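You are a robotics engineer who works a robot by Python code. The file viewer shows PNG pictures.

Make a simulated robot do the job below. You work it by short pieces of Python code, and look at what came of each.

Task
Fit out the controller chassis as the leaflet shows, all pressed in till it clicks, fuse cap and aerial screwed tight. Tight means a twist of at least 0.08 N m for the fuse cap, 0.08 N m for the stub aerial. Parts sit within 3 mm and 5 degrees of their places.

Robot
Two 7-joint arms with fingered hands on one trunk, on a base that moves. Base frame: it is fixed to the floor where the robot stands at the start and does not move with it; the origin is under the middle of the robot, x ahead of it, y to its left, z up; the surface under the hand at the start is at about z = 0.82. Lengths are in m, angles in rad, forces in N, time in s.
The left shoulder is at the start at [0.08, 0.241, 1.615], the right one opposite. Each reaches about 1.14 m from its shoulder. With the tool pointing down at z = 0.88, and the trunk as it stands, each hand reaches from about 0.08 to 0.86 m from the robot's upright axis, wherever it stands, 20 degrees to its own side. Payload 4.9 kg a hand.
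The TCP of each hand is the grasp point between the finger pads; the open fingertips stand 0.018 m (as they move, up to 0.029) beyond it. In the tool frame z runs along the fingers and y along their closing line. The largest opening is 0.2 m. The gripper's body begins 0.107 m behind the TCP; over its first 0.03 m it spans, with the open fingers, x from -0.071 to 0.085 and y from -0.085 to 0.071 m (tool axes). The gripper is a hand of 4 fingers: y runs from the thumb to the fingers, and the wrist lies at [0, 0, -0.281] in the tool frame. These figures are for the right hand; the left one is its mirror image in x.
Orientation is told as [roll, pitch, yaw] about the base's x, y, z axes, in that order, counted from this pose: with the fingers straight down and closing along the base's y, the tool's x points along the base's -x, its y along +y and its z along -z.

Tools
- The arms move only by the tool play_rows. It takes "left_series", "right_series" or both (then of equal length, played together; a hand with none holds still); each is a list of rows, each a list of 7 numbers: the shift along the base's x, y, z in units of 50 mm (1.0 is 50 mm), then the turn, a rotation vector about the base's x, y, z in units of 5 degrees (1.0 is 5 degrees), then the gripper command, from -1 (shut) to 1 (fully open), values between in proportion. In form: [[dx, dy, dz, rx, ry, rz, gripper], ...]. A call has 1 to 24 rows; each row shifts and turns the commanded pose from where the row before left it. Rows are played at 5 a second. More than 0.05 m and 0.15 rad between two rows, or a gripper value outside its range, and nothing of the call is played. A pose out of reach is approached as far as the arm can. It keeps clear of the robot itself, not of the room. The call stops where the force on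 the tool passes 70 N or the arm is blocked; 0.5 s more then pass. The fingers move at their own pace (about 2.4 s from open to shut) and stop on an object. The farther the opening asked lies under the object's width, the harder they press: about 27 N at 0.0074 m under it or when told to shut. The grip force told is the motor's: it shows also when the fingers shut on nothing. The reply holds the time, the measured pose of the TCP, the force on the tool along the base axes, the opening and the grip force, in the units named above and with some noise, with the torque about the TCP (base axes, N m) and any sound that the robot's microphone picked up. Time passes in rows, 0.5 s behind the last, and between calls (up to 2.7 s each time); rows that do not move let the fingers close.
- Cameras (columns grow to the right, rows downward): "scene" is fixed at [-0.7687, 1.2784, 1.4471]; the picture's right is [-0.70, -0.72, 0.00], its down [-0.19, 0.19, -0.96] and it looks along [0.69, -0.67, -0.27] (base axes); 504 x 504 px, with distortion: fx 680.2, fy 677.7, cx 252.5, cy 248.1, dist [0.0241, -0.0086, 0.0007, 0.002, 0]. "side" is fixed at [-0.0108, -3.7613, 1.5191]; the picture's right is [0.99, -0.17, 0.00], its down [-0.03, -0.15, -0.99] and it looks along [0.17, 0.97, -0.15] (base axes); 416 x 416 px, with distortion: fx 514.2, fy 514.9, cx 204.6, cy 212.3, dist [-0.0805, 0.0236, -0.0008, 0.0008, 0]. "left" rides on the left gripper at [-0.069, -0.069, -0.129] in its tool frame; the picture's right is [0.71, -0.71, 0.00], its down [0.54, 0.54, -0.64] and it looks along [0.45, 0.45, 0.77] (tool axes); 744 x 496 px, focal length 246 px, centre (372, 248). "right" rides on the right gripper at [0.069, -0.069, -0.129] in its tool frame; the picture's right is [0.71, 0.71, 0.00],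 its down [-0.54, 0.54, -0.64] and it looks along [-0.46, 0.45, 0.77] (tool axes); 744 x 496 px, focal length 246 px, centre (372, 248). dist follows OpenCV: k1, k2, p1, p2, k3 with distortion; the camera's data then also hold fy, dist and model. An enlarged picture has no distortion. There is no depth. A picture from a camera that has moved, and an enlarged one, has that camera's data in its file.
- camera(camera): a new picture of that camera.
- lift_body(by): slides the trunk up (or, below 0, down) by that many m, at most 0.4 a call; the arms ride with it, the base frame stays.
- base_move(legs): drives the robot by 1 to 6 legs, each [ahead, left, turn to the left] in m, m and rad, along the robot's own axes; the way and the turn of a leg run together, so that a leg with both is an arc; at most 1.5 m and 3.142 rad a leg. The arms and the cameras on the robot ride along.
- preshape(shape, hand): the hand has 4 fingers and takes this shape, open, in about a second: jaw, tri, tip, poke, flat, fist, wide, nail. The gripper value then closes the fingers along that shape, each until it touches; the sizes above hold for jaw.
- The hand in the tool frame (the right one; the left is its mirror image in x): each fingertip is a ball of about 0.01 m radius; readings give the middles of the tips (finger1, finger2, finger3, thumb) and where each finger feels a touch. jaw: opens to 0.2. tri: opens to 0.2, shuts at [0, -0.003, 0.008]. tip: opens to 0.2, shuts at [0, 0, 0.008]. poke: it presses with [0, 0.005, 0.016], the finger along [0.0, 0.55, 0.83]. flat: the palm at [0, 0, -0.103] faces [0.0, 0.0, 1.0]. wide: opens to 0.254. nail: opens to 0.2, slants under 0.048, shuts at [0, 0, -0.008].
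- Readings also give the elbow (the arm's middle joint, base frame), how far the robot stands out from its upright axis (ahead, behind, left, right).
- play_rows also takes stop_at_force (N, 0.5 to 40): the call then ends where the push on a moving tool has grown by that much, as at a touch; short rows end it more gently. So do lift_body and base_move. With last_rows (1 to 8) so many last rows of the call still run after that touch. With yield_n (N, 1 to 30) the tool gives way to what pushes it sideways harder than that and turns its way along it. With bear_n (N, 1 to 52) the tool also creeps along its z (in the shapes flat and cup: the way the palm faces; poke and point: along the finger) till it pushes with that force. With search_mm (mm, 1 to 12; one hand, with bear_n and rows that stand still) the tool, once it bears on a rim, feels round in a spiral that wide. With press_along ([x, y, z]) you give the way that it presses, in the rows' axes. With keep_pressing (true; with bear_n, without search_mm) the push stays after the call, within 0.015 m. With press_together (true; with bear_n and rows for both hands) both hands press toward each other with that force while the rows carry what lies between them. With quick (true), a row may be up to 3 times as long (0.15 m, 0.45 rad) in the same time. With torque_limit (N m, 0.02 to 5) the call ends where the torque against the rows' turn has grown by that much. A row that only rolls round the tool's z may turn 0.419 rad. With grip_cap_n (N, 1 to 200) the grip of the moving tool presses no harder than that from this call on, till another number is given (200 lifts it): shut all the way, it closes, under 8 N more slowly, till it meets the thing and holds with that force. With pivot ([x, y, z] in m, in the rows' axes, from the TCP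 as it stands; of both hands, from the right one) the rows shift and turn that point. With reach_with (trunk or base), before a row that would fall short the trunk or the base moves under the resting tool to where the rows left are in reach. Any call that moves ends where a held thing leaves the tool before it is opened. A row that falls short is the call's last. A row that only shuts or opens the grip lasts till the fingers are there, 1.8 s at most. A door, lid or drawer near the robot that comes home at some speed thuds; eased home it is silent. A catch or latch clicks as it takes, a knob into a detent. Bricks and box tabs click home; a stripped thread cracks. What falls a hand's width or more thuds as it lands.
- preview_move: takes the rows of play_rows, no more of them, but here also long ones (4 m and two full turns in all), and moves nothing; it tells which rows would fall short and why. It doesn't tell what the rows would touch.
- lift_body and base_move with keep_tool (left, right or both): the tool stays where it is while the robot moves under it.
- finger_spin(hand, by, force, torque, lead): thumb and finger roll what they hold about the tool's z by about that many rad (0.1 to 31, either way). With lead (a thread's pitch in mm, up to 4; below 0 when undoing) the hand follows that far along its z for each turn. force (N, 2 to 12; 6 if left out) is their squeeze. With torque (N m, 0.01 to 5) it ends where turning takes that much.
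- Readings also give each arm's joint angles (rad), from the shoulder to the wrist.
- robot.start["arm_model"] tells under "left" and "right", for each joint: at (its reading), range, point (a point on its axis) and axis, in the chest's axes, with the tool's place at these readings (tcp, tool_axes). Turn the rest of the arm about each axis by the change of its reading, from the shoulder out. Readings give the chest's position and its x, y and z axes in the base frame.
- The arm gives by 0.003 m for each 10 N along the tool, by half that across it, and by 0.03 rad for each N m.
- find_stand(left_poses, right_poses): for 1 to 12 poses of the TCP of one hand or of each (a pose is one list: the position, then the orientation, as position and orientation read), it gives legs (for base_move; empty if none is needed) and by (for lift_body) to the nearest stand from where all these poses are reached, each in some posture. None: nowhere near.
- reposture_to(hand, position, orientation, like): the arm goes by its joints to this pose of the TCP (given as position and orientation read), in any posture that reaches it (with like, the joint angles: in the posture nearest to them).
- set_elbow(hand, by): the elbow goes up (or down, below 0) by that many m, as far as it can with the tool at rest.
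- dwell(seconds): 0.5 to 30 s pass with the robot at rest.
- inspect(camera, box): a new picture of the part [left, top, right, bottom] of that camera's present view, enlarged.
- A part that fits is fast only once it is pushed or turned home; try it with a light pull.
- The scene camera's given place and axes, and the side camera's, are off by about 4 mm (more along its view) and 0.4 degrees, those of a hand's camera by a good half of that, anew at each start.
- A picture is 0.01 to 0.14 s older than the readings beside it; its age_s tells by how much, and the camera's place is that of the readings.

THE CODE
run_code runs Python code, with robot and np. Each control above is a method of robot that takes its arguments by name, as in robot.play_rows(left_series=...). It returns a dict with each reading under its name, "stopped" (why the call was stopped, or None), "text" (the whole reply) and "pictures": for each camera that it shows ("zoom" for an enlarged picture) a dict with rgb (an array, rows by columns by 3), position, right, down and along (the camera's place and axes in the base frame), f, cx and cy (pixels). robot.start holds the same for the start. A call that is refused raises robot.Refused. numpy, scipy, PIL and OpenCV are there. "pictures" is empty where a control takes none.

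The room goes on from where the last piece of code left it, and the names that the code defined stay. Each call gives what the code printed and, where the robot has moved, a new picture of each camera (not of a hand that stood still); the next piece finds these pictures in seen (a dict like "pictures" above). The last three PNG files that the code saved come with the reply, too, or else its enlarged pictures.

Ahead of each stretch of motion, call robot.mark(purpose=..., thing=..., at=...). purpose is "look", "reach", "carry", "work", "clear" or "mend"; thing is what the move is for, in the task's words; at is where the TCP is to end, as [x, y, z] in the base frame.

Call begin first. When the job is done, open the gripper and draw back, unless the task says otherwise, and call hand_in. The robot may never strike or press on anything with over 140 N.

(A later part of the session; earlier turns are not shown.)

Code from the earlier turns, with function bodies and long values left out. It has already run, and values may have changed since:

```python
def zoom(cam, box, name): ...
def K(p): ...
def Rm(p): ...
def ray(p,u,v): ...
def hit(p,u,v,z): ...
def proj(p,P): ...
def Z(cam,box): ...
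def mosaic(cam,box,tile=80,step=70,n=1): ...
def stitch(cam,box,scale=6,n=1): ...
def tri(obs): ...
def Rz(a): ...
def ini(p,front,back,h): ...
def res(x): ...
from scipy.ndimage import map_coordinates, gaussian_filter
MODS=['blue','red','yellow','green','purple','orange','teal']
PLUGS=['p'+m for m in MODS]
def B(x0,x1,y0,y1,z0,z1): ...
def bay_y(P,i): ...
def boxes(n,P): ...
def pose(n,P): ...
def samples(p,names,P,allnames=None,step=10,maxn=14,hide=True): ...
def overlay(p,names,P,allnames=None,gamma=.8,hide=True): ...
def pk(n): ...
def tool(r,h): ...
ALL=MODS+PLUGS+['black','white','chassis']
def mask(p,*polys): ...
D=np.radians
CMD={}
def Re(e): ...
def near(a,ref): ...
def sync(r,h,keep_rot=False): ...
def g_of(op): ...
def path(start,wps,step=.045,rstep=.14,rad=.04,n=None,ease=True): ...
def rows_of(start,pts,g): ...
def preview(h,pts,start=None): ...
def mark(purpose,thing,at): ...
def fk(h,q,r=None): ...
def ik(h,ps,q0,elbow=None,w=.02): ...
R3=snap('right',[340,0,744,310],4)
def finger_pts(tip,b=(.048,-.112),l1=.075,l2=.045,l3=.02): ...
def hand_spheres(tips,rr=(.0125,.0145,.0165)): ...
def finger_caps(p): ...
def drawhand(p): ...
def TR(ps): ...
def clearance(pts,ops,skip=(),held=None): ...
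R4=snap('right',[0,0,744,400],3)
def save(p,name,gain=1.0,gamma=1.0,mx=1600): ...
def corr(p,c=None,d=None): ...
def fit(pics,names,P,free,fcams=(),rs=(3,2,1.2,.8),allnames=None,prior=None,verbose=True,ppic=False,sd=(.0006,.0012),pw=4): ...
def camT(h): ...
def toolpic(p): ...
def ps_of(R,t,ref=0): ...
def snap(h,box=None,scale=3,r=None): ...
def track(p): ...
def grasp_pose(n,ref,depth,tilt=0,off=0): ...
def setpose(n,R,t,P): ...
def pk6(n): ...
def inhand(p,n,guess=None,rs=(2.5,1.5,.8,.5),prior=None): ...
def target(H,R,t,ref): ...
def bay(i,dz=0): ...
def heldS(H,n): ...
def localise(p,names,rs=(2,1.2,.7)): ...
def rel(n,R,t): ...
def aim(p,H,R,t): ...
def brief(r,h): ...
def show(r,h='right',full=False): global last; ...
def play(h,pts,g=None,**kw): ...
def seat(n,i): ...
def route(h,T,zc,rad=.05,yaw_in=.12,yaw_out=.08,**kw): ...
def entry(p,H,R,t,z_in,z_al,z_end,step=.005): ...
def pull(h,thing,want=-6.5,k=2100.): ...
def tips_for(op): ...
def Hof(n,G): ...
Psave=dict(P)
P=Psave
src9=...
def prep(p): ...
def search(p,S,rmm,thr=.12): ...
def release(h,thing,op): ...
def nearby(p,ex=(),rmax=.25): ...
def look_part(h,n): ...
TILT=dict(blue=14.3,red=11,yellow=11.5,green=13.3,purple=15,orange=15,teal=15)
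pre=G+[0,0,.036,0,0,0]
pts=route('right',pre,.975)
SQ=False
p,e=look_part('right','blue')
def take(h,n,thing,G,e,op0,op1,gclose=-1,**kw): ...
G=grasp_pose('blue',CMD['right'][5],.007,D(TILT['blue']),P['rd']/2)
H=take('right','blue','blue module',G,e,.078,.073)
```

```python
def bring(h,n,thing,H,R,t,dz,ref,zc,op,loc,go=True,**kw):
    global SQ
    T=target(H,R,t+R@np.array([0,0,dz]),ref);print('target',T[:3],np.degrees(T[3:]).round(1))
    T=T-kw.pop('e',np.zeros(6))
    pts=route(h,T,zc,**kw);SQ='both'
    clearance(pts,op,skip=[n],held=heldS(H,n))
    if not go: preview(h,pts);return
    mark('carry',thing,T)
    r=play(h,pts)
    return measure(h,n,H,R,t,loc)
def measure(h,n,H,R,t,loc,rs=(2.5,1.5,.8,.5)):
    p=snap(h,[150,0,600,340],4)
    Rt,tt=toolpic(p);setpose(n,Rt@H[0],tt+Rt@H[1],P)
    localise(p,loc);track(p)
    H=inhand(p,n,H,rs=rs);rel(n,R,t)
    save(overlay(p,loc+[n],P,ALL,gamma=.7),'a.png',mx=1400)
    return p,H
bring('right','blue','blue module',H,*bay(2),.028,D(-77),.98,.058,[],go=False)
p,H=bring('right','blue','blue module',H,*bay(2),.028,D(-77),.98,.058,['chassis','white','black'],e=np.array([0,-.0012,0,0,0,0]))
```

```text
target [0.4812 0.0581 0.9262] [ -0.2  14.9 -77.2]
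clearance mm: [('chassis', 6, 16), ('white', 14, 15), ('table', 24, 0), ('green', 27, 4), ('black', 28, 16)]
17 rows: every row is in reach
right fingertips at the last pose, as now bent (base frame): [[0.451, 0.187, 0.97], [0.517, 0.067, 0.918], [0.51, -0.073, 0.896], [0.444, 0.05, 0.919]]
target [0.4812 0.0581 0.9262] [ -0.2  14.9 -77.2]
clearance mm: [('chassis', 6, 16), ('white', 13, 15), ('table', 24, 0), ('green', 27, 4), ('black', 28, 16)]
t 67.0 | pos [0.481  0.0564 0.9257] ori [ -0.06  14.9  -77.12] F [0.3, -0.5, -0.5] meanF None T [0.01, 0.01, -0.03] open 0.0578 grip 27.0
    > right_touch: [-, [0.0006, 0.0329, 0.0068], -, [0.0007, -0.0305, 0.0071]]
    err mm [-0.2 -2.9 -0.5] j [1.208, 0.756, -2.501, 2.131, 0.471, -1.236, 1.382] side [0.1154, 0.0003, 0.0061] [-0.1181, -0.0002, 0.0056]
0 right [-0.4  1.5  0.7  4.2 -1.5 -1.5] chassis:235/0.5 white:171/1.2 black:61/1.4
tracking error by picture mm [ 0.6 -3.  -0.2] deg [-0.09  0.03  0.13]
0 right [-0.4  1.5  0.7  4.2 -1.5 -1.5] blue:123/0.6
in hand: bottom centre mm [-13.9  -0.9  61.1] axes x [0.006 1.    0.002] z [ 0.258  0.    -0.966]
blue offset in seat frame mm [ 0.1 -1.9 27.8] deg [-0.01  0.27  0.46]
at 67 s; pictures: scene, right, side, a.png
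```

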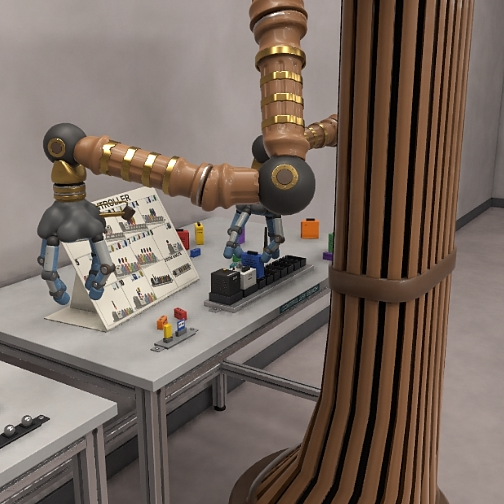

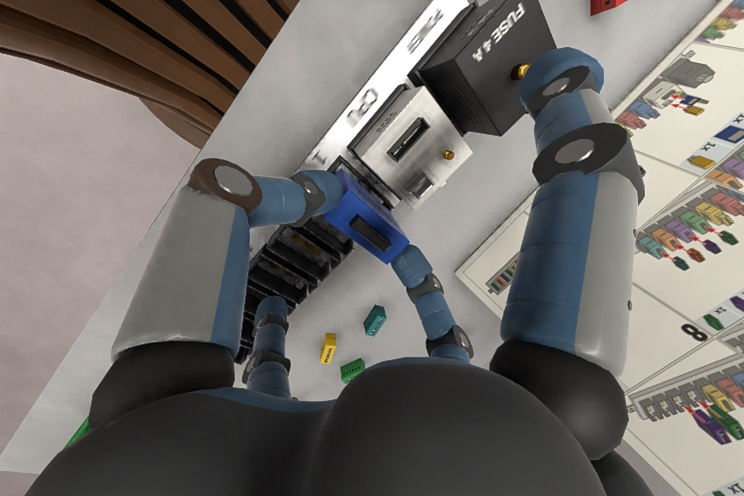

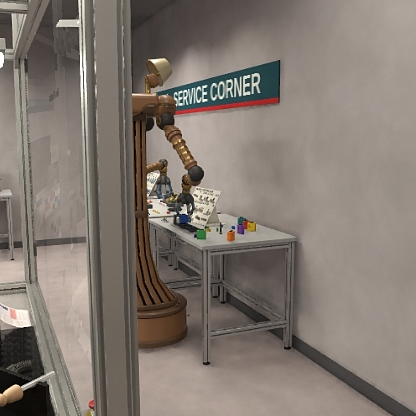

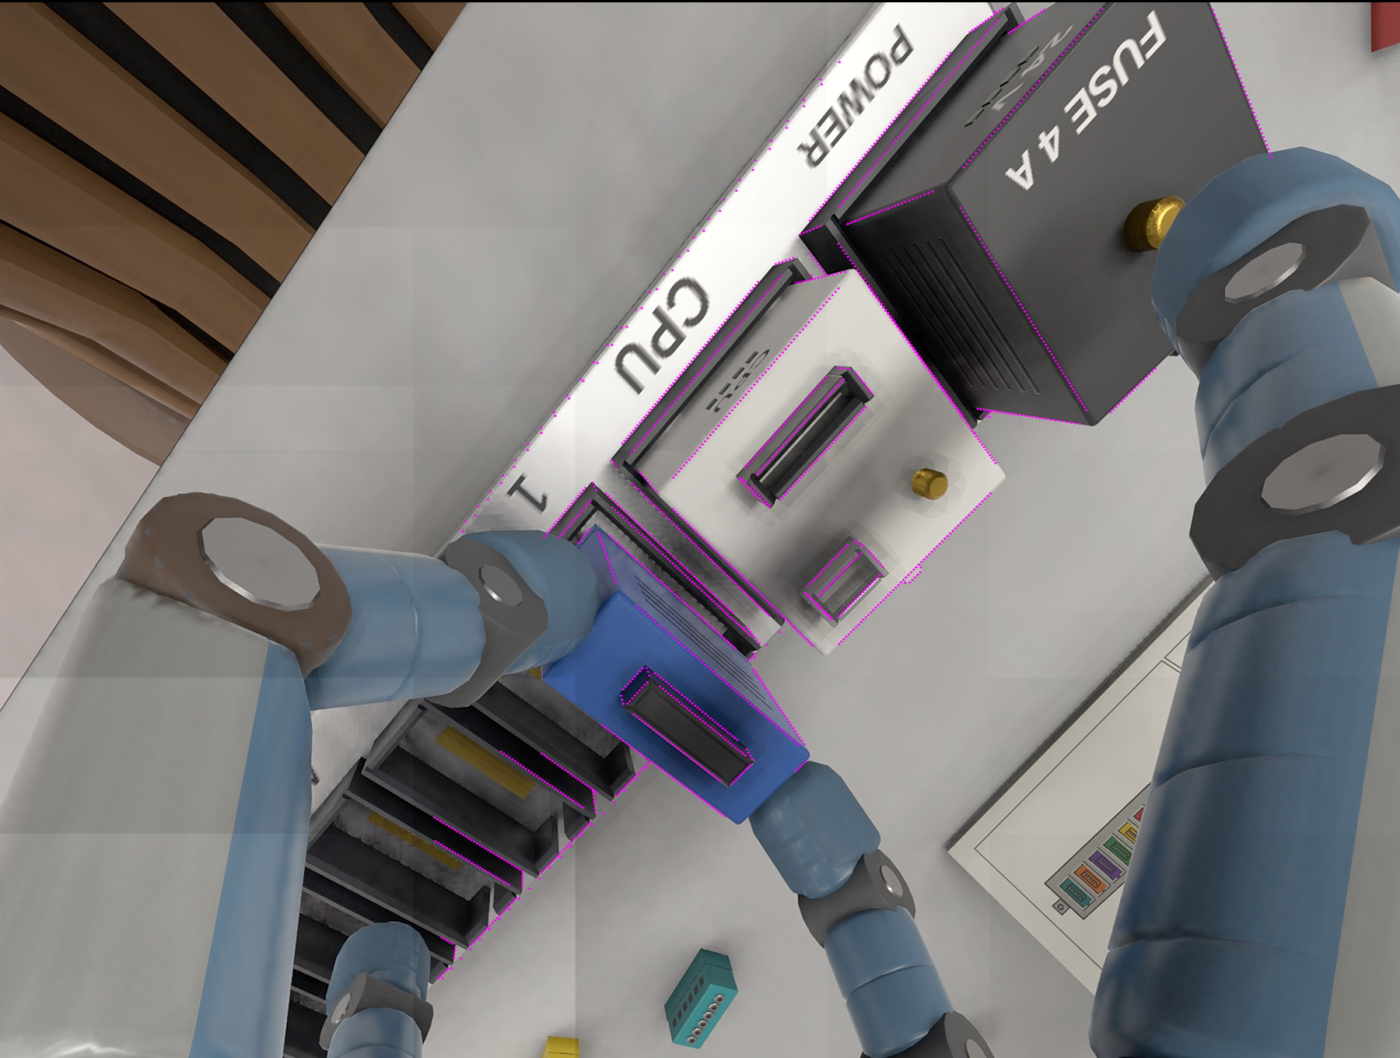

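```python
p.pop('d');localise(p,['chassis']);track(p)
Q=fit([p],['white','black'],P,['white.x','white.y','white.z','black.x','black.y','black.z'],rs=(1.2,.7,.5),allnames=ALL)
print({k:round((Q[k]-P[k])*1000,1) for k in ['white.x','white.y','white.z','black.x','black.y','black.z']})
H=inhand(p,'blue',H,rs=(1,.6));rel('blue',*bay(2))
def press(h,n,thing,p,H,R,t,loc,z_in,z_al,z_end,F=28,**kw):
    pts=entry(p,H,R,t,z_in,z_al,z_end)
    mark('work',thing,pts[-1][:3]-[0,0,z_end])
    r=play(h,pts+[pts[-1]],stop_at_force=F,**kw)
    return r
r=press('right','blue','blue module',p,H,*bay(2),[],.0235,.012,-.007)
p2,H2=measure('right','blue',H,*bay(2),['chassis','white'])
```

```text
0 right [-0.8  0.4  0.3  0.1  0.  -1.5] chassis:233/0.4
tracking error by picture mm [ 0.1 -2.9 -0.2] deg [ 0.14 -0.09  0.19]
0 right [-0.8  0.4  0.3  0.1  0.  -1.5] white:170/0.6 black:61/0.6
{'white.x': np.float64(-0.9), 'white.y': np.float64(0.1), 'white.z': np.float64(0.8), 'black.x': np.float64(-0.3), 'black.y': np.float64(0.3), 'black.z': np.float64(-0.5)}
0 right [-0.8  0.4  0.3  0.1  0.  -1.5] blue:123/0.6
in hand: bottom centre mm [-13.9  -0.9  61.1] axes x [0.006 1.    0.002] z [ 0.258  0.    -0.966]
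blue offset in seat frame mm [-0.1 -1.7 27.8] deg [-0.13  0.04  0.45]
t 68.9 | pos [0.4801 0.0603 0.8947] ori [ -0.23  15.01 -77.58] F [-1.3, -1.7, 13.1] meanF None T [-0.06, 0.17, 0.01] open 0.0588 grip 27.8
    > right_touch: [-, [0.0004, 0.0315, 0.0076], -, [-0.0008, -0.0306, 0.0067]]
    > heard: snap
    err mm [-0.7 -0.6  3.2] j [1.203, 0.733, -2.515, 2.053, 0.464, -1.178, 1.372] side [0.1154, 0.0003, 0.0061] [-0.1181, -0.0002, 0.0056]
0 right [ 0.8  2.   1.1  0.2  1.8 -1.7] chassis:223/0.4 white:155/1.2
tracking error by picture mm [ 0.6 -1.5  5. ] deg [-0.14 -0.08  0.09]
0 right [ 0.8  2.   1.1  0.2  1.8 -1.7] blue:103/0.7
in hand: bottom centre mm [-13.6  -3.7  57.8] axes x [-0.008  1.     0.022] z [ 0.275  0.023 -0.961]
blue offset in seat frame mm [-2.3  0.7  1.5] deg [-1.    1.6  -0.49]
at 69 s; pictures: scene, right, side, a.png
```

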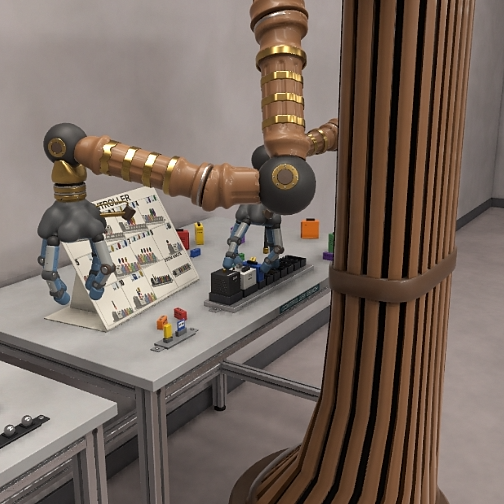

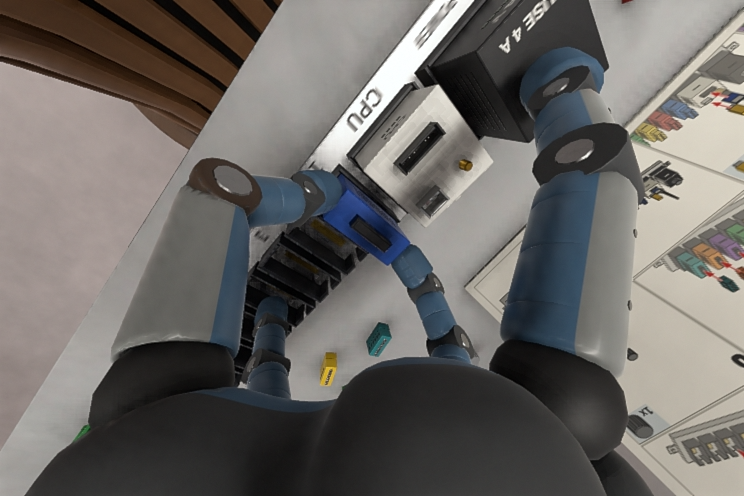

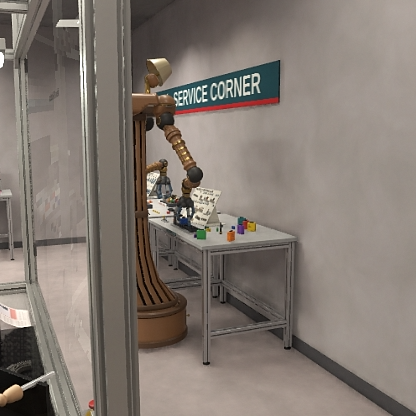

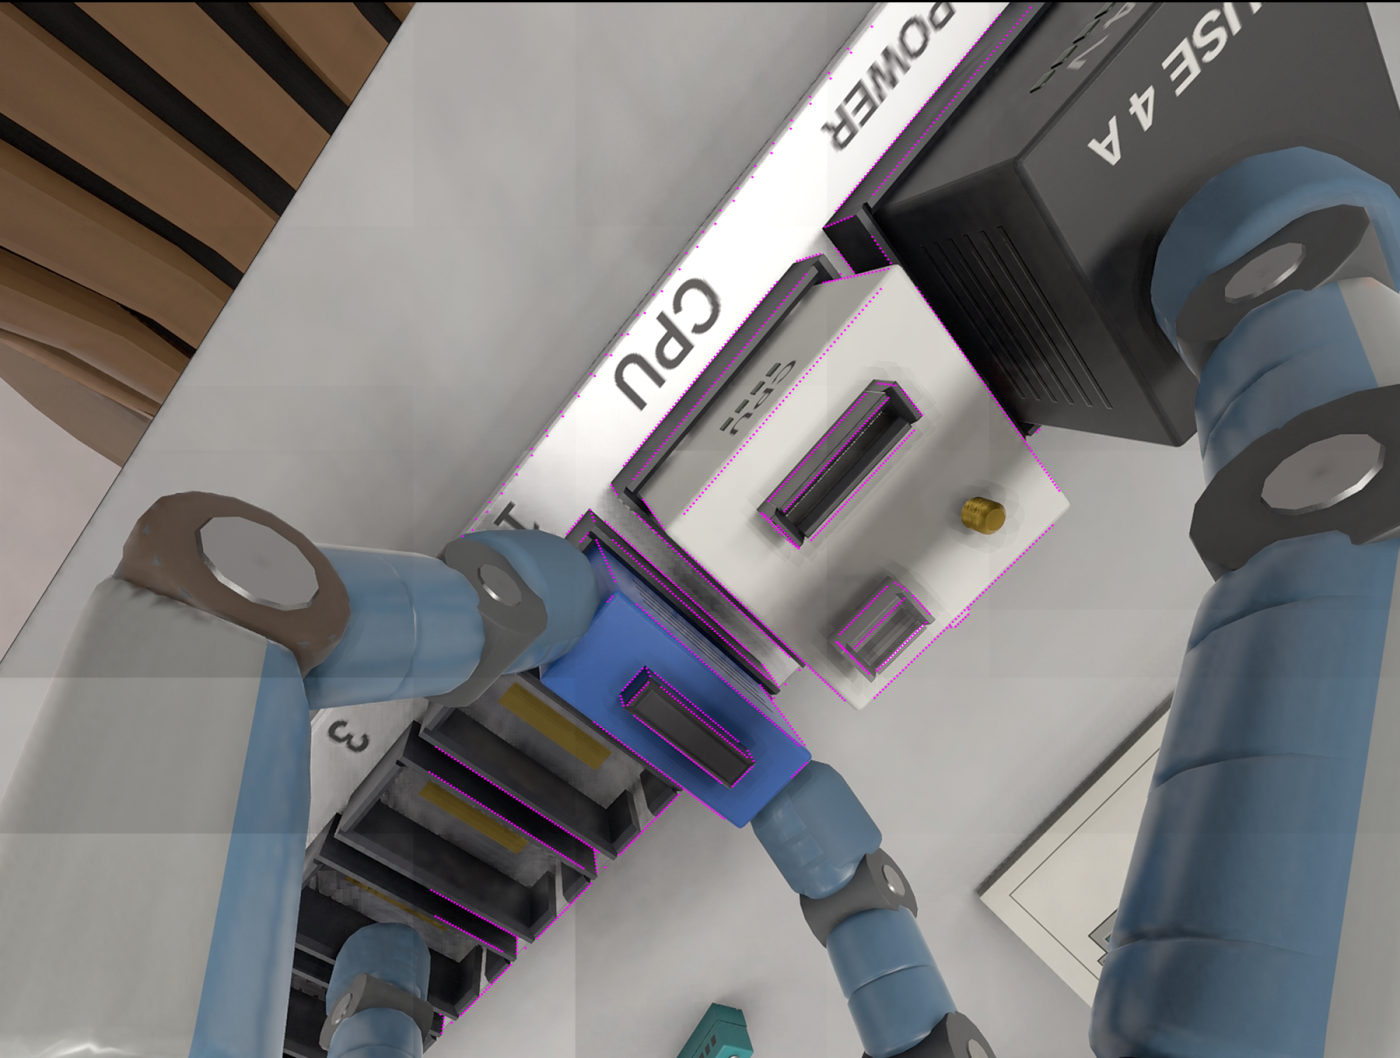

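```python
def goto_part(h,n,thing,G,lift,op,zc,go=True,**kw):
    global SQ
    pre=G+[0,0,lift,0,0,0];pts=route(h,pre,zc,**kw);SQ=False
    clearance(pts,op)
    if not go: preview(h,pts);return
    mark('reach',thing,G)
    r=play(h,pts,g=g_of(op))
    return look_part(h,n)
r=pull('right','blue module',-5,k=2300)
seat('blue',2)
assert r['right_mean force'][2]<-3.5
G=grasp_pose('red',D(-222),.007,D(TILT['red']),P['rd']/2)
goto_part('right','red','red module',G,.036,.08,.975,go=False)
```

```text
t 69.8 | pos [0.4814 0.0605 0.8983] ori [ -0.17  14.78 -77.52] F [-0.9, -0.8, -3.4] meanF [-0.57, -0.31, -3.99] T [-0.01, 0.05, 0.05] open 0.0584 grip 26.9
    > right_touch: [-, [-0.0001, 0.0307, 0.007], -, [0.0007, -0.0302, 0.0062]]
    err mm [ 0.6 -0.4 -1. ] j [1.201, 0.733, -2.515, 2.058, 0.459, -1.187, 1.377] side [0.1154, 0.0003, 0.0061] [-0.1181, -0.0002, 0.0056]
clearance mm: [('leaflet', -7, 7), ('blue', 14, 0), ('white', 22, 0), ('red', 22, 19), ('chassis', 28, 0)]
20 rows: every row is in reach
right fingertips at the last pose, as now bent (base frame): [[1.019, -0.129, 0.936], [0.91, -0.08, 0.913], [0.849, 0.025, 0.892], [0.96, -0.026, 0.913]]
at 70 s; pictures: scene, side
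```

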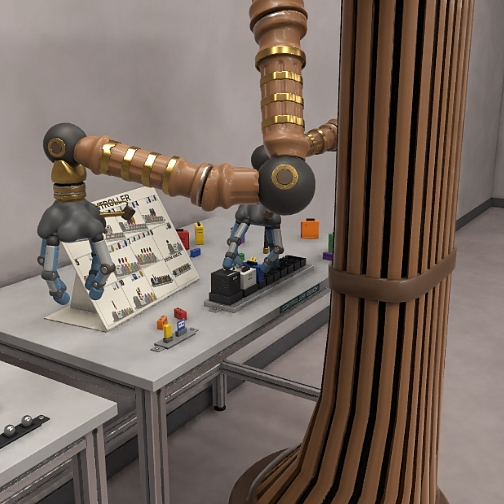

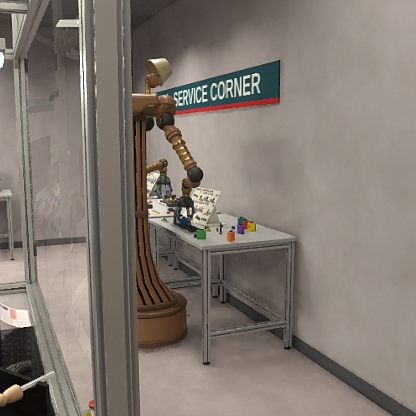

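```python
def route(h,T,zc,rad=.05,yaw_in=.12,yaw_out=.08,via=None,**kw):
    a=CMD[h].copy();up=a.copy();over=np.array(T,float)
    up[2]=max(zc,a[2]);over[2]=max(zc,T[2]);dy=T[5]-a[5]
    up[5]+=np.sign(dy)*min(yaw_in,abs(dy)*.15);over[5]-=np.sign(dy)*min(yaw_out,abs(dy)*.1)
    w=[];rr=[]
    if up[2]-a[2]>.003: w.append(up);rr.append(rad)
    if via is not None:
        v=up+(over-up)*via[2];v[:2]=via[:2];w.append(v);rr.append(.15)
    if over[2]-T[2]>.003: w.append(over);rr.append(rad)
    return path(a,w+[T],rad=rr,rstep=.145,**kw)
goto_part('right','red','red module',G,.036,.08,.975,go=False,via=(.70,-.09,.5))
```

```text
clearance mm: [('blue', 14, 0), ('white', 22, 0), ('red', 22, 19), ('chassis', 28, 0), ('yellow', 45, 19)]
20 rows: every row is in reach
right fingertips at the last pose, as now bent (base frame): [[1.018, -0.129, 0.936], [0.91, -0.08, 0.913], [0.849, 0.025, 0.892], [0.96, -0.026, 0.913]]
at 70 s; pictures: scene, side
```

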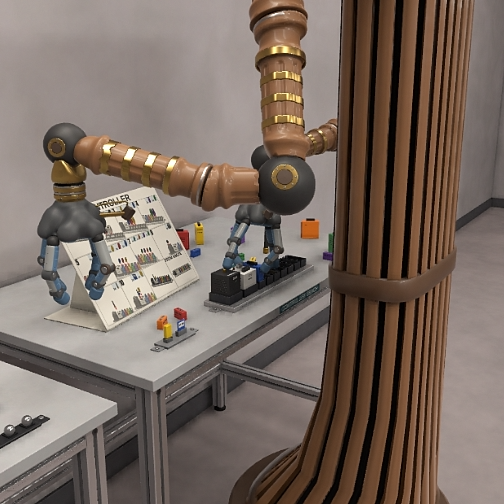

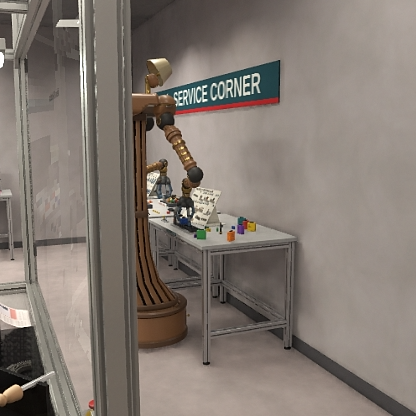

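```python
def release(h,thing,op):
    mark('clear',thing,CMD[h][:3]+[0,0,.05])
    c=CMD[h]-np.array([0,0,.0006,0,0,0])
    r=play(h,[c,c],g=g_of(op))
    if r[h+'_finger_force']>1: r=play(h,[c])
    return r
r=release('right','blue module',.08)
p,e=goto_part('right','red','red module',G,.036,.08,.975,via=(.70,-.09,.5))
```

```text
t 71.5 | pos [0.4812 0.0606 0.8984] ori [ -0.11  14.84 -77.64] F [0.6, -0.4, 0.3] meanF None T [0.04, 0.0, 0.02] open 0.0795 grip 0.0
    err mm [ 0.4 -0.3 -0.3] j [1.203, 0.733, -2.515, 2.059, 0.457, -1.187, 1.379] side [0.1441, 0.0002, -0.0104] [-0.1458, -0.0001, -0.0138]
clearance mm: [('blue', 14, 0), ('white', 22, 0), ('red', 22, 19), ('chassis', 27, 0), ('yellow', 45, 19)]
t 76.2 | pos [ 0.9334 -0.0519  0.9189] ori [  0.06  10.77 137.74] F [-0.4, 0.6, 0.0] meanF None T [-0.02, 0.03, 0.01] open 0.0794 grip 0.0
    err mm [-1.  -1.2 -1.7] j [0.534, 0.459, -0.955, 1.319, 0.187, -1.55, 2.902] side [0.1432, 0.0002, -0.0112] [-0.1458, -0.0001, -0.0138]
0 right [ 0.9  0.  -1.   0.2  0.2 -1.2] red:114/0.9 yellow:142/0.6 purple:10/2.1 pblue:43/0.5 pgreen:35/0.2
tracking error by picture mm [-0.2 -2.3 -0.5] deg [ 0.12 -0.21  0.11]
0 right [ 0.9  0.  -1.   0.2  0.2 -1.2] red:112/0.9
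part moved by [ 0.071   0.1801 -0.2739]
at 76 s; pictures: scene, right, side, a.png
```

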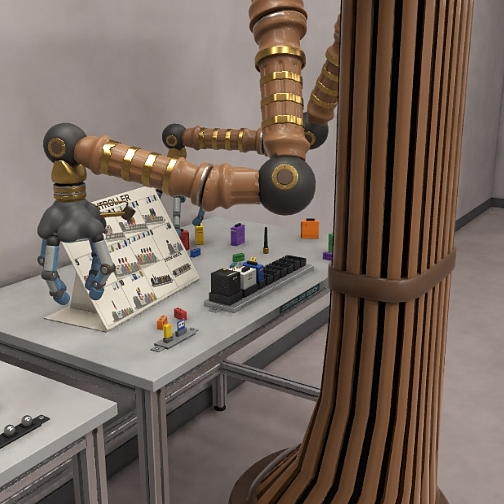

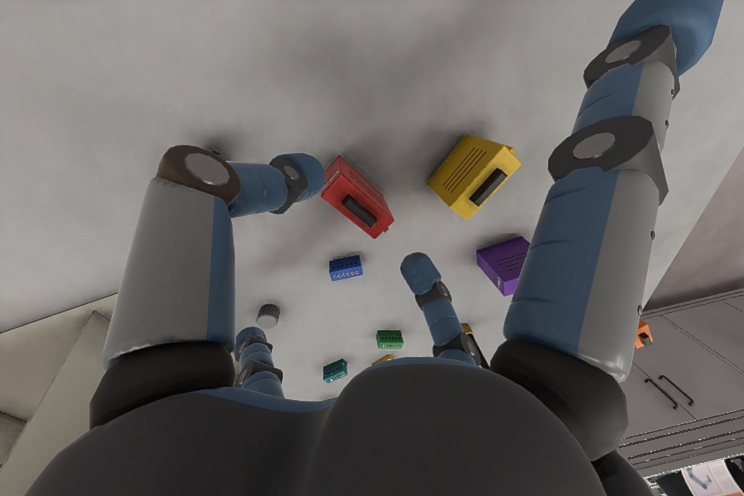

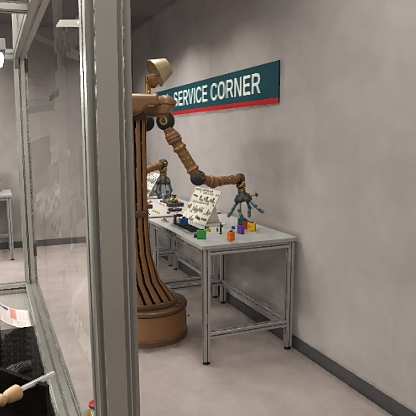

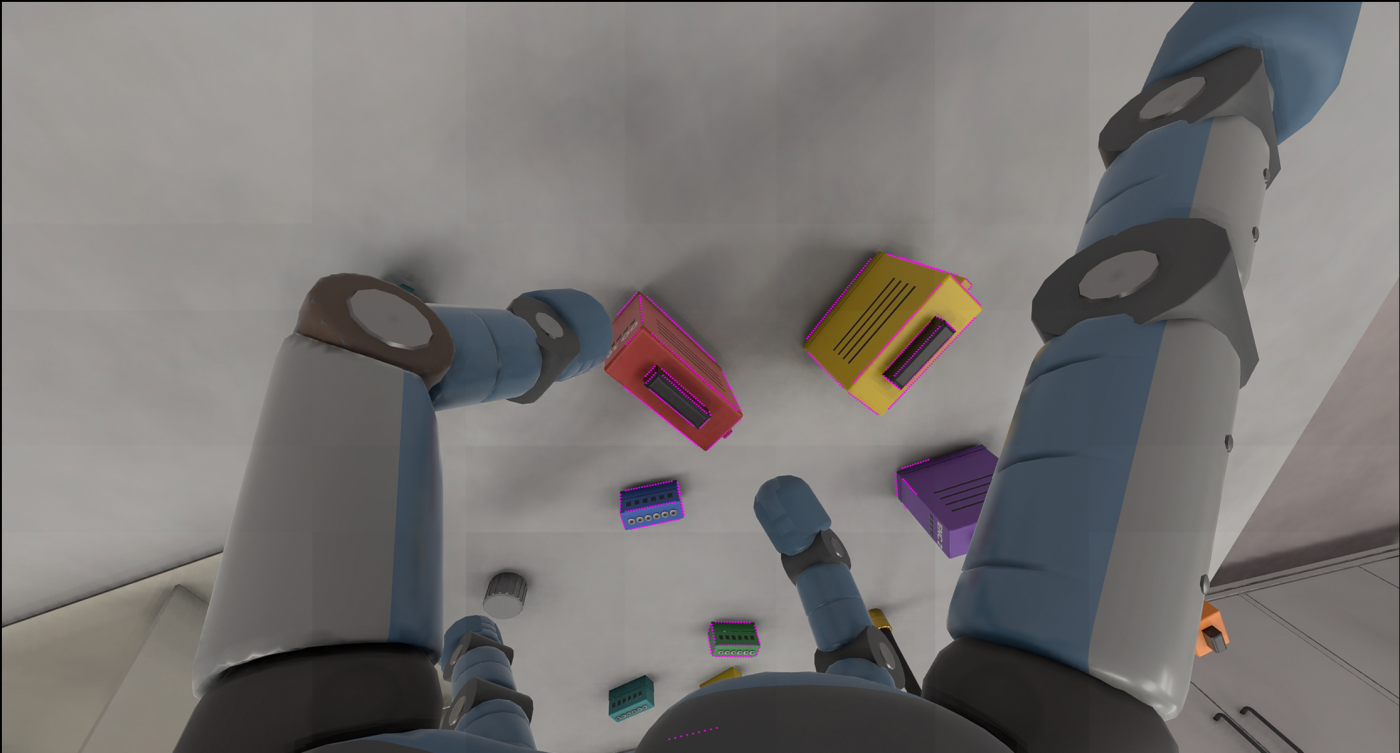

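```python
Rred=p
G=grasp_pose('red',CMD['right'][5],.007,D(TILT['red']),P['rd']/2)
H=take('right','red','red module',G,e,.078,.073)
bring('right','red','red module',H,*bay(3),.028,D(-77),.985,.058,[],go=False,via=(.72,-.10,.5))
```

```text
t 78.6 | pos [ 0.9349 -0.0486  0.8838] ori [  0.17  10.94 137.4 ] F [-0.2, 0.0, -0.3] meanF [-0.04, -0.31, -0.06] T [-0.01, 0.01, 0.02] open 0.0576 grip 27.0
    > right_touch: [-, [0.0, 0.0315, 0.0068], -, [0.0, -0.0297, 0.0068]]
    err mm [ 0.2 -0.4 -1.2] j [0.492, 0.461, -0.939, 1.216, 0.182, -1.463, 2.918] side [0.1308, 0.0001, -0.0012] [-0.1328, 0.0, -0.0018]
0 right [] red:135/0.5
in hand: bottom centre mm [-11.6   0.5  62.8] axes x [ 0.003  1.    -0.016] z [ 0.191 -0.016 -0.982]
pinch level centre [-1.  -0.5  8. ] world tilt deg [-0.15 -1.05] z -2.2
target [0.4887 0.0226 0.9276] [ -1.   11.  -77.2]
clearance mm: [('chassis', 6, 19), ('blue', 13, 18), ('table', 24, 0), ('white', 25, 19), ('black', 30, 19)]
20 rows: every row is in reach
right fingertips at the last pose, as now bent (base frame): [[0.46, 0.146, 0.953], [0.525, 0.031, 0.919], [0.517, -0.106, 0.904], [0.452, 0.014, 0.92]]
at 79 s; pictures: scene, right, side, a.png
```

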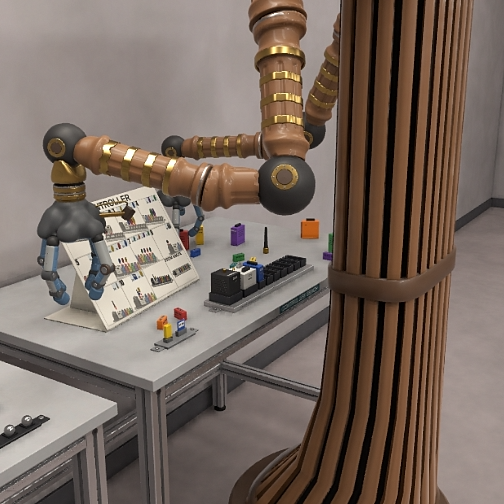

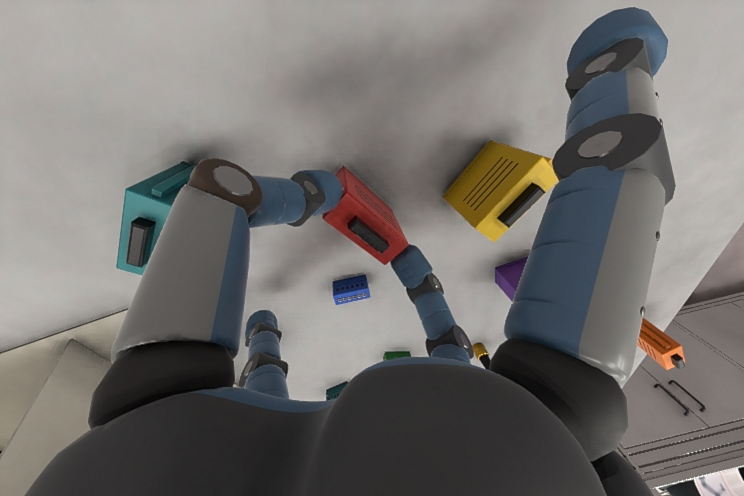

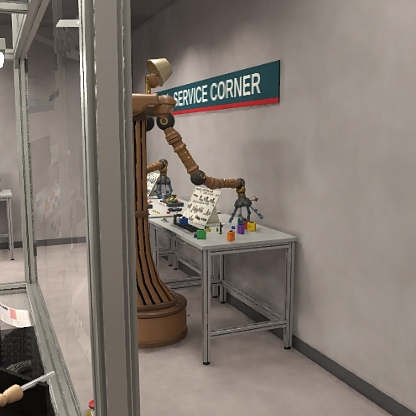

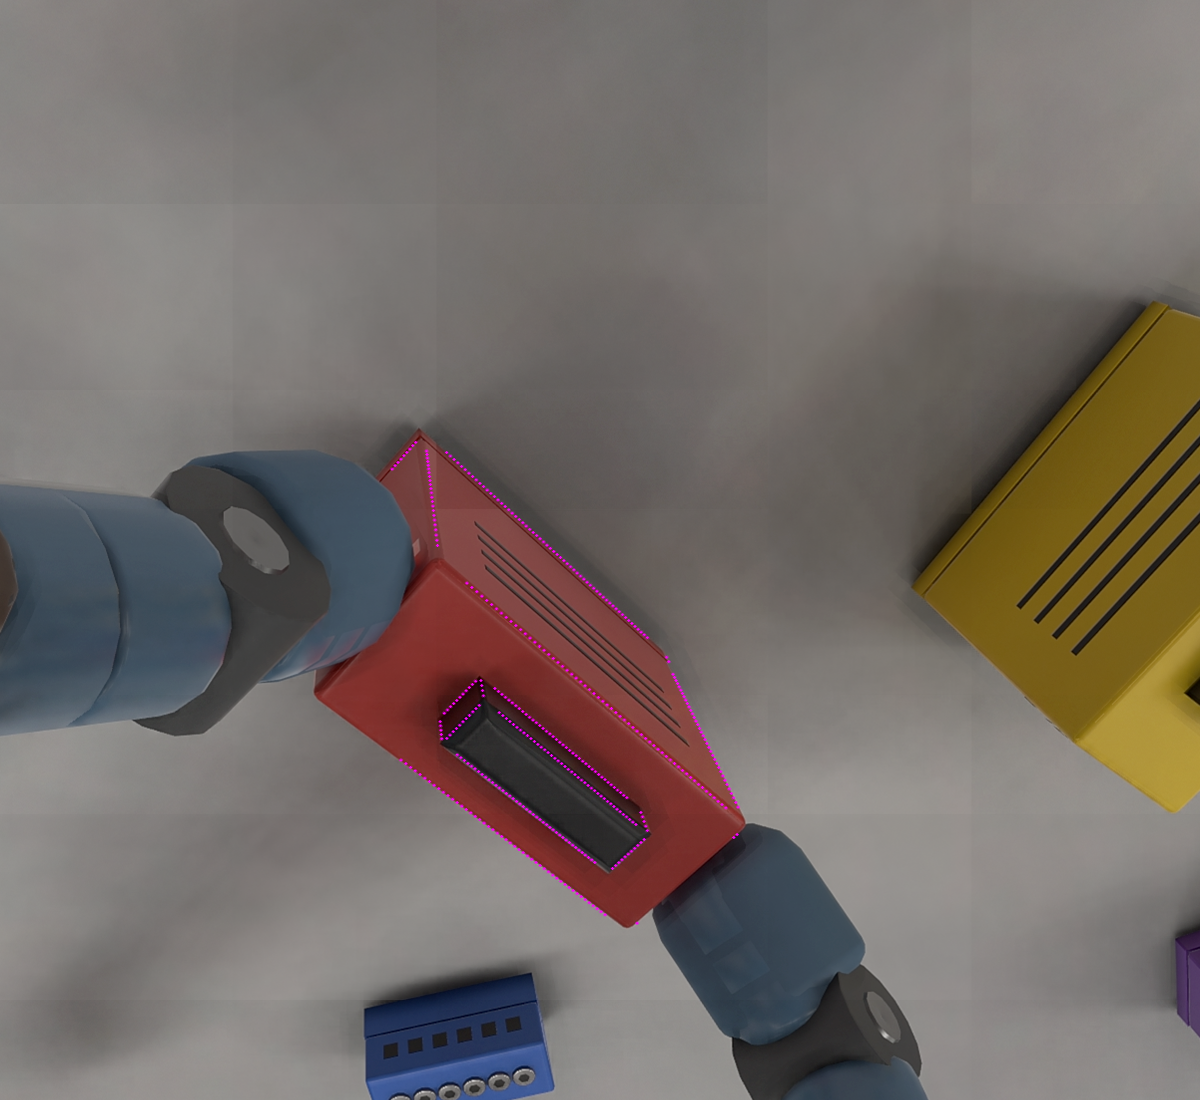

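```python
s1=open('lib1.py').read()
bx=s1[s1.index('def boxes'):s1.index('def pose')]
bx=bx.replace("if k=='m': b.append(B(P['hx']-P['hL']/2,P['hx']+P['hL']/2,-P['hW']/2,P['hW']/2,H,H+P['hH']))",
"if k=='m': c=P['hc'];b+=[B(-P['hL']/2,P['hL']/2,-P['hW']/2,P['hW']/2,H,H+P['hH']-P['hd']),B(-P['hL']/2+c,P['hL']/2-c,-P['hW']/2+c,P['hW']/2-c,H+P['hH']-P['hd'],H+P['hH'])]")
exec(bx)
sm=open('lib8.py').read()
sm=sm.replace("                    bev=P['bev']","                    if n in MODS and bi==4 and (ax==2 or s2<0): continue\n                    bev=P['bev']")
sm=sm.replace("S.append((n,bi,uu,d,Xw,f1!=f2))","S.append((n,bi,uu,d,Xw,f1!=f2 or (n in MODS and bi==3 and ax!=2 and s2<0)))")
exec(sm);open('lib10.py','w').write(bx+sm)
def finger_caps(p):
    if 'T' not in p: return []
    R,t=p['T']
    return [(t+R@c,r) for c,r in hand_spheres(p['tips'],(.0112,.0135,.017))]+[(t+R@np.array([x,y,-.14]),.038) for x,y in((.03,0),(0,-.03),(-.03,0),(0,.03))]
P.update(hc=.0012,hd=.0015,hH=.008,hL=.0298,hW=.0078)
pr=snap('right',[60,0,620,340],5)
Pt=dict(P)
for s in('.z','.r','.p'): Pt['red'+s]=0.
Pt.update({k:Psave[k] for k in pk('red')})
pr['only']=['yellow','teal','pblue'];R4['only']=['yellow','red','purple'];Rred['only']=['red','yellow','pblue','pgreen'];R3['only']=['red','yellow','purple','teal','pblue']
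fr=['hc','hd','hH','hL','hW','mH','bev','fe','rd','mW','L']
Pt=fit([pr,R4,Rred,R3],['red','yellow','purple','teal','pblue','pgreen'],Pt,fr+sum([pk(n) for n in ['red','yellow','teal','pblue']],[]),rs=(1,.6,.4),ppic=True,allnames=ALL,prior={'L':.0001,'mW':.0002})
print({k:round(Pt[k]*1000,2) for k in fr})
for k in ['hc','hd','hH','hL','hW','bev','fe']+sum([pk(n) for n in ['yellow','teal','pblue']],[]): P[k]=Pt[k]
del pr['only']
for k in pk6('red'): P[k]=Pt[k]
H=inhand(pr,'red',rs=(2,1.2,.7,.5));print(np.degrees([P['red.r'],P['red.p']]),P['red.z'])
save(overlay(pr,['red','yellow'],P,ALL)[500:1400,1200:2600],'a.png')
```

```text
0 right [ 0.4 -0.3 -0.   0.2  0.4  0.2] yellow:21/0.3 teal:165/1.3 pblue:77/0.6
1 right [ 0.  -0.4 -0.   0.3  0.1  0.2] red:70/1.1 yellow:219/0.7 purple:70/0.8
2 right [ 0.3  0.  -0.4 -0.2  0.5 -0.2] red:79/1.0 yellow:169/0.4 pblue:43/0.6 pgreen:35/0.3
3 right [-0.1  0.3  0.2 -0.5  0.2 -0.3] red:76/1.0 yellow:120/0.7 purple:127/0.5 teal:74/0.6 pblue:33/0.7
{'hc': np.float64(1.04), 'hd': np.float64(1.17), 'hH': np.float64(8.19), 'hL': np.float64(29.77), 'hW': np.float64(7.62), 'mH': np.float64(61.86), 'bev': np.float64(0.9), 'fe': np.float64(-0.63), 'rd': np.float64(3.46), 'mW': np.float64(23.7), 'L': np.float64(57.91)}
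0 right [ 0.4 -0.3 -0.   0.2  0.4  0.2] red:181/1.0
in hand: bottom centre mm [-10.9  -0.3  62.8] axes x [-0.003  1.    -0.003] z [ 0.177 -0.003 -0.984]
[ 0.6574 -0.2637] -0.0021338259070262525
at 79 s; pictures: a.png
```

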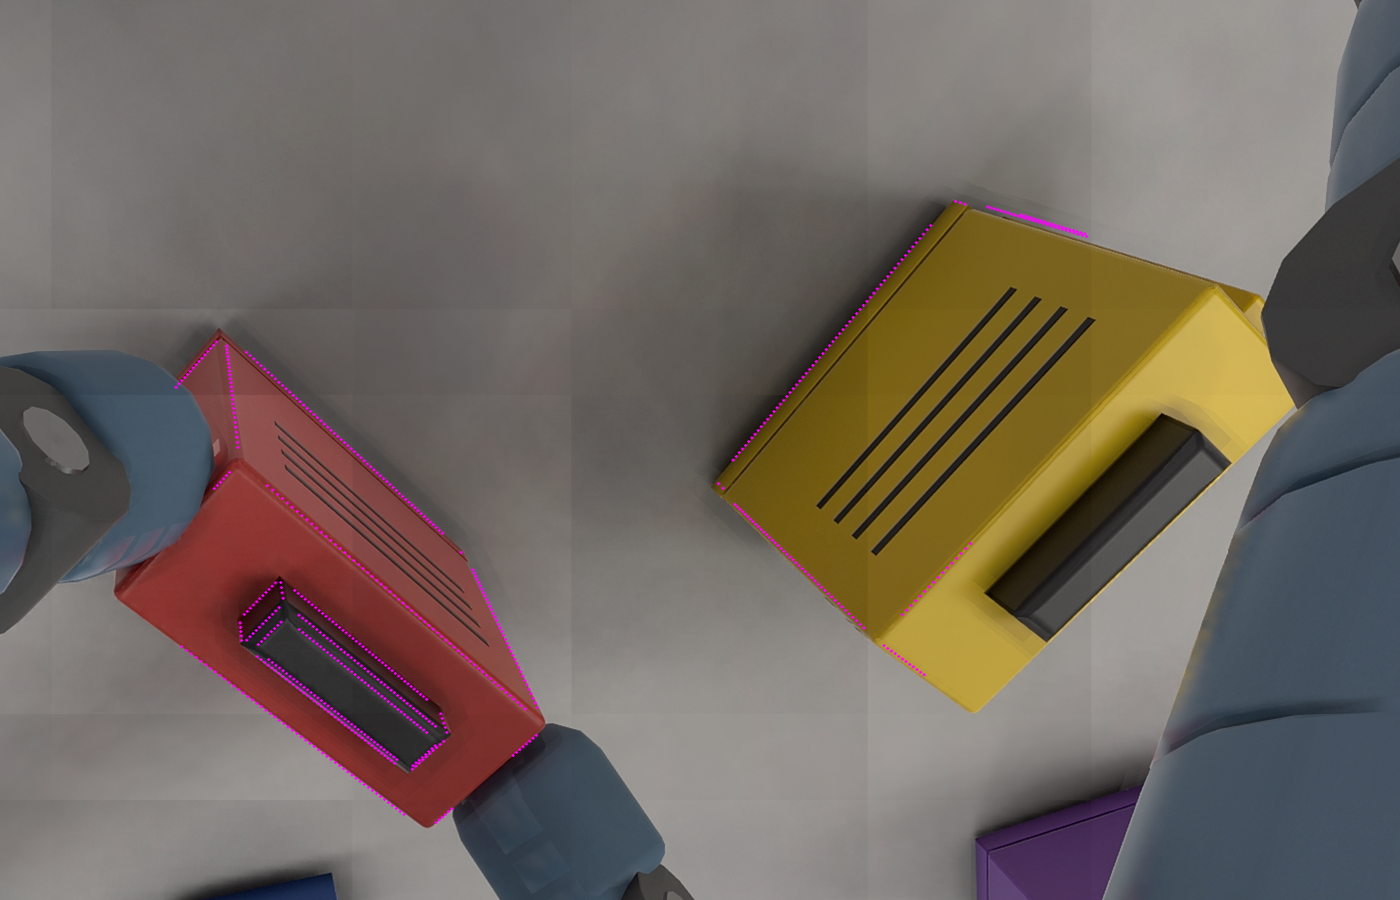

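```python
P.update(L=.0577,mW=.0237,mH=.0618,fe=-.0002,bw=.0073,blackW=.0497,whiteW=.0577,whiteH=.0618,blackH=.0738,rd=.0036)
H=inhand(pr,'red',rs=(1,.7,.5),prior={'red.z':.0005});print(np.degrees([P['red.r'],P['red.p']]),P['red.z'])
E0=np.array([.0004,-.0022,0,0,0,0])
p,H=bring('right','red','red module',H,*bay(3),.028,D(-77),.985,.058,['chassis'],via=(.72,-.10,.5),e=E0)
```

```text
0 right [ 0.4 -0.3 -0.   0.2  0.4  0.2] red:182/0.9
in hand: bottom centre mm [-11.   -0.1  62.3] axes x [ 0.002  1.    -0.008] z [ 0.181 -0.008 -0.983]
[ 0.4076 -0.5794] -0.0016870009508376392
target [0.4887 0.0227 0.927 ] [ -0.5  10.5 -77.2]
clearance mm: [('chassis', 6, 19), ('blue', 11, 18), ('table', 24, 0), ('white', 24, 19), ('black', 27, 19)]
t 84.9 | pos [0.4893 0.0239 0.9266] ori [ -0.69  10.2  -77.29] F [0.2, 0.1, -1.3] meanF None T [0.0, 0.01, -0.03] open 0.0576 grip 27.2
    > right_touch: [-, [0.0014, 0.0301, 0.0071], -, [-0.0001, -0.0301, 0.0071]]
    err mm [ 1.  -1.  -0.4] j [-0.382, -0.469, -0.105, 2.149, 0.117, -1.609, 0.478] side [0.1151, -0.0004, 0.0069] [-0.1275, -0.0002, 0.0012]
0 right [-0.4  0.7 -0.3 -1.  -0.  -1.9] chassis:276/0.4
tracking error by picture mm [ 1.  -1.8 -0.4] deg [-0.14 -0.33 -0.04]
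0 right [-0.4  0.7 -0.3 -1.  -0.  -1.9] red:169/0.6
in hand: bottom centre mm [-9.9 -1.7 60.9] axes x [0.015 1.    0.007] z [ 0.185  0.004 -0.983]
red offset in seat frame mm [-1.1  0.8 29.3] deg [-0.5   0.83  0.85]
at 85 s; pictures: scene, right, side, a.png
```

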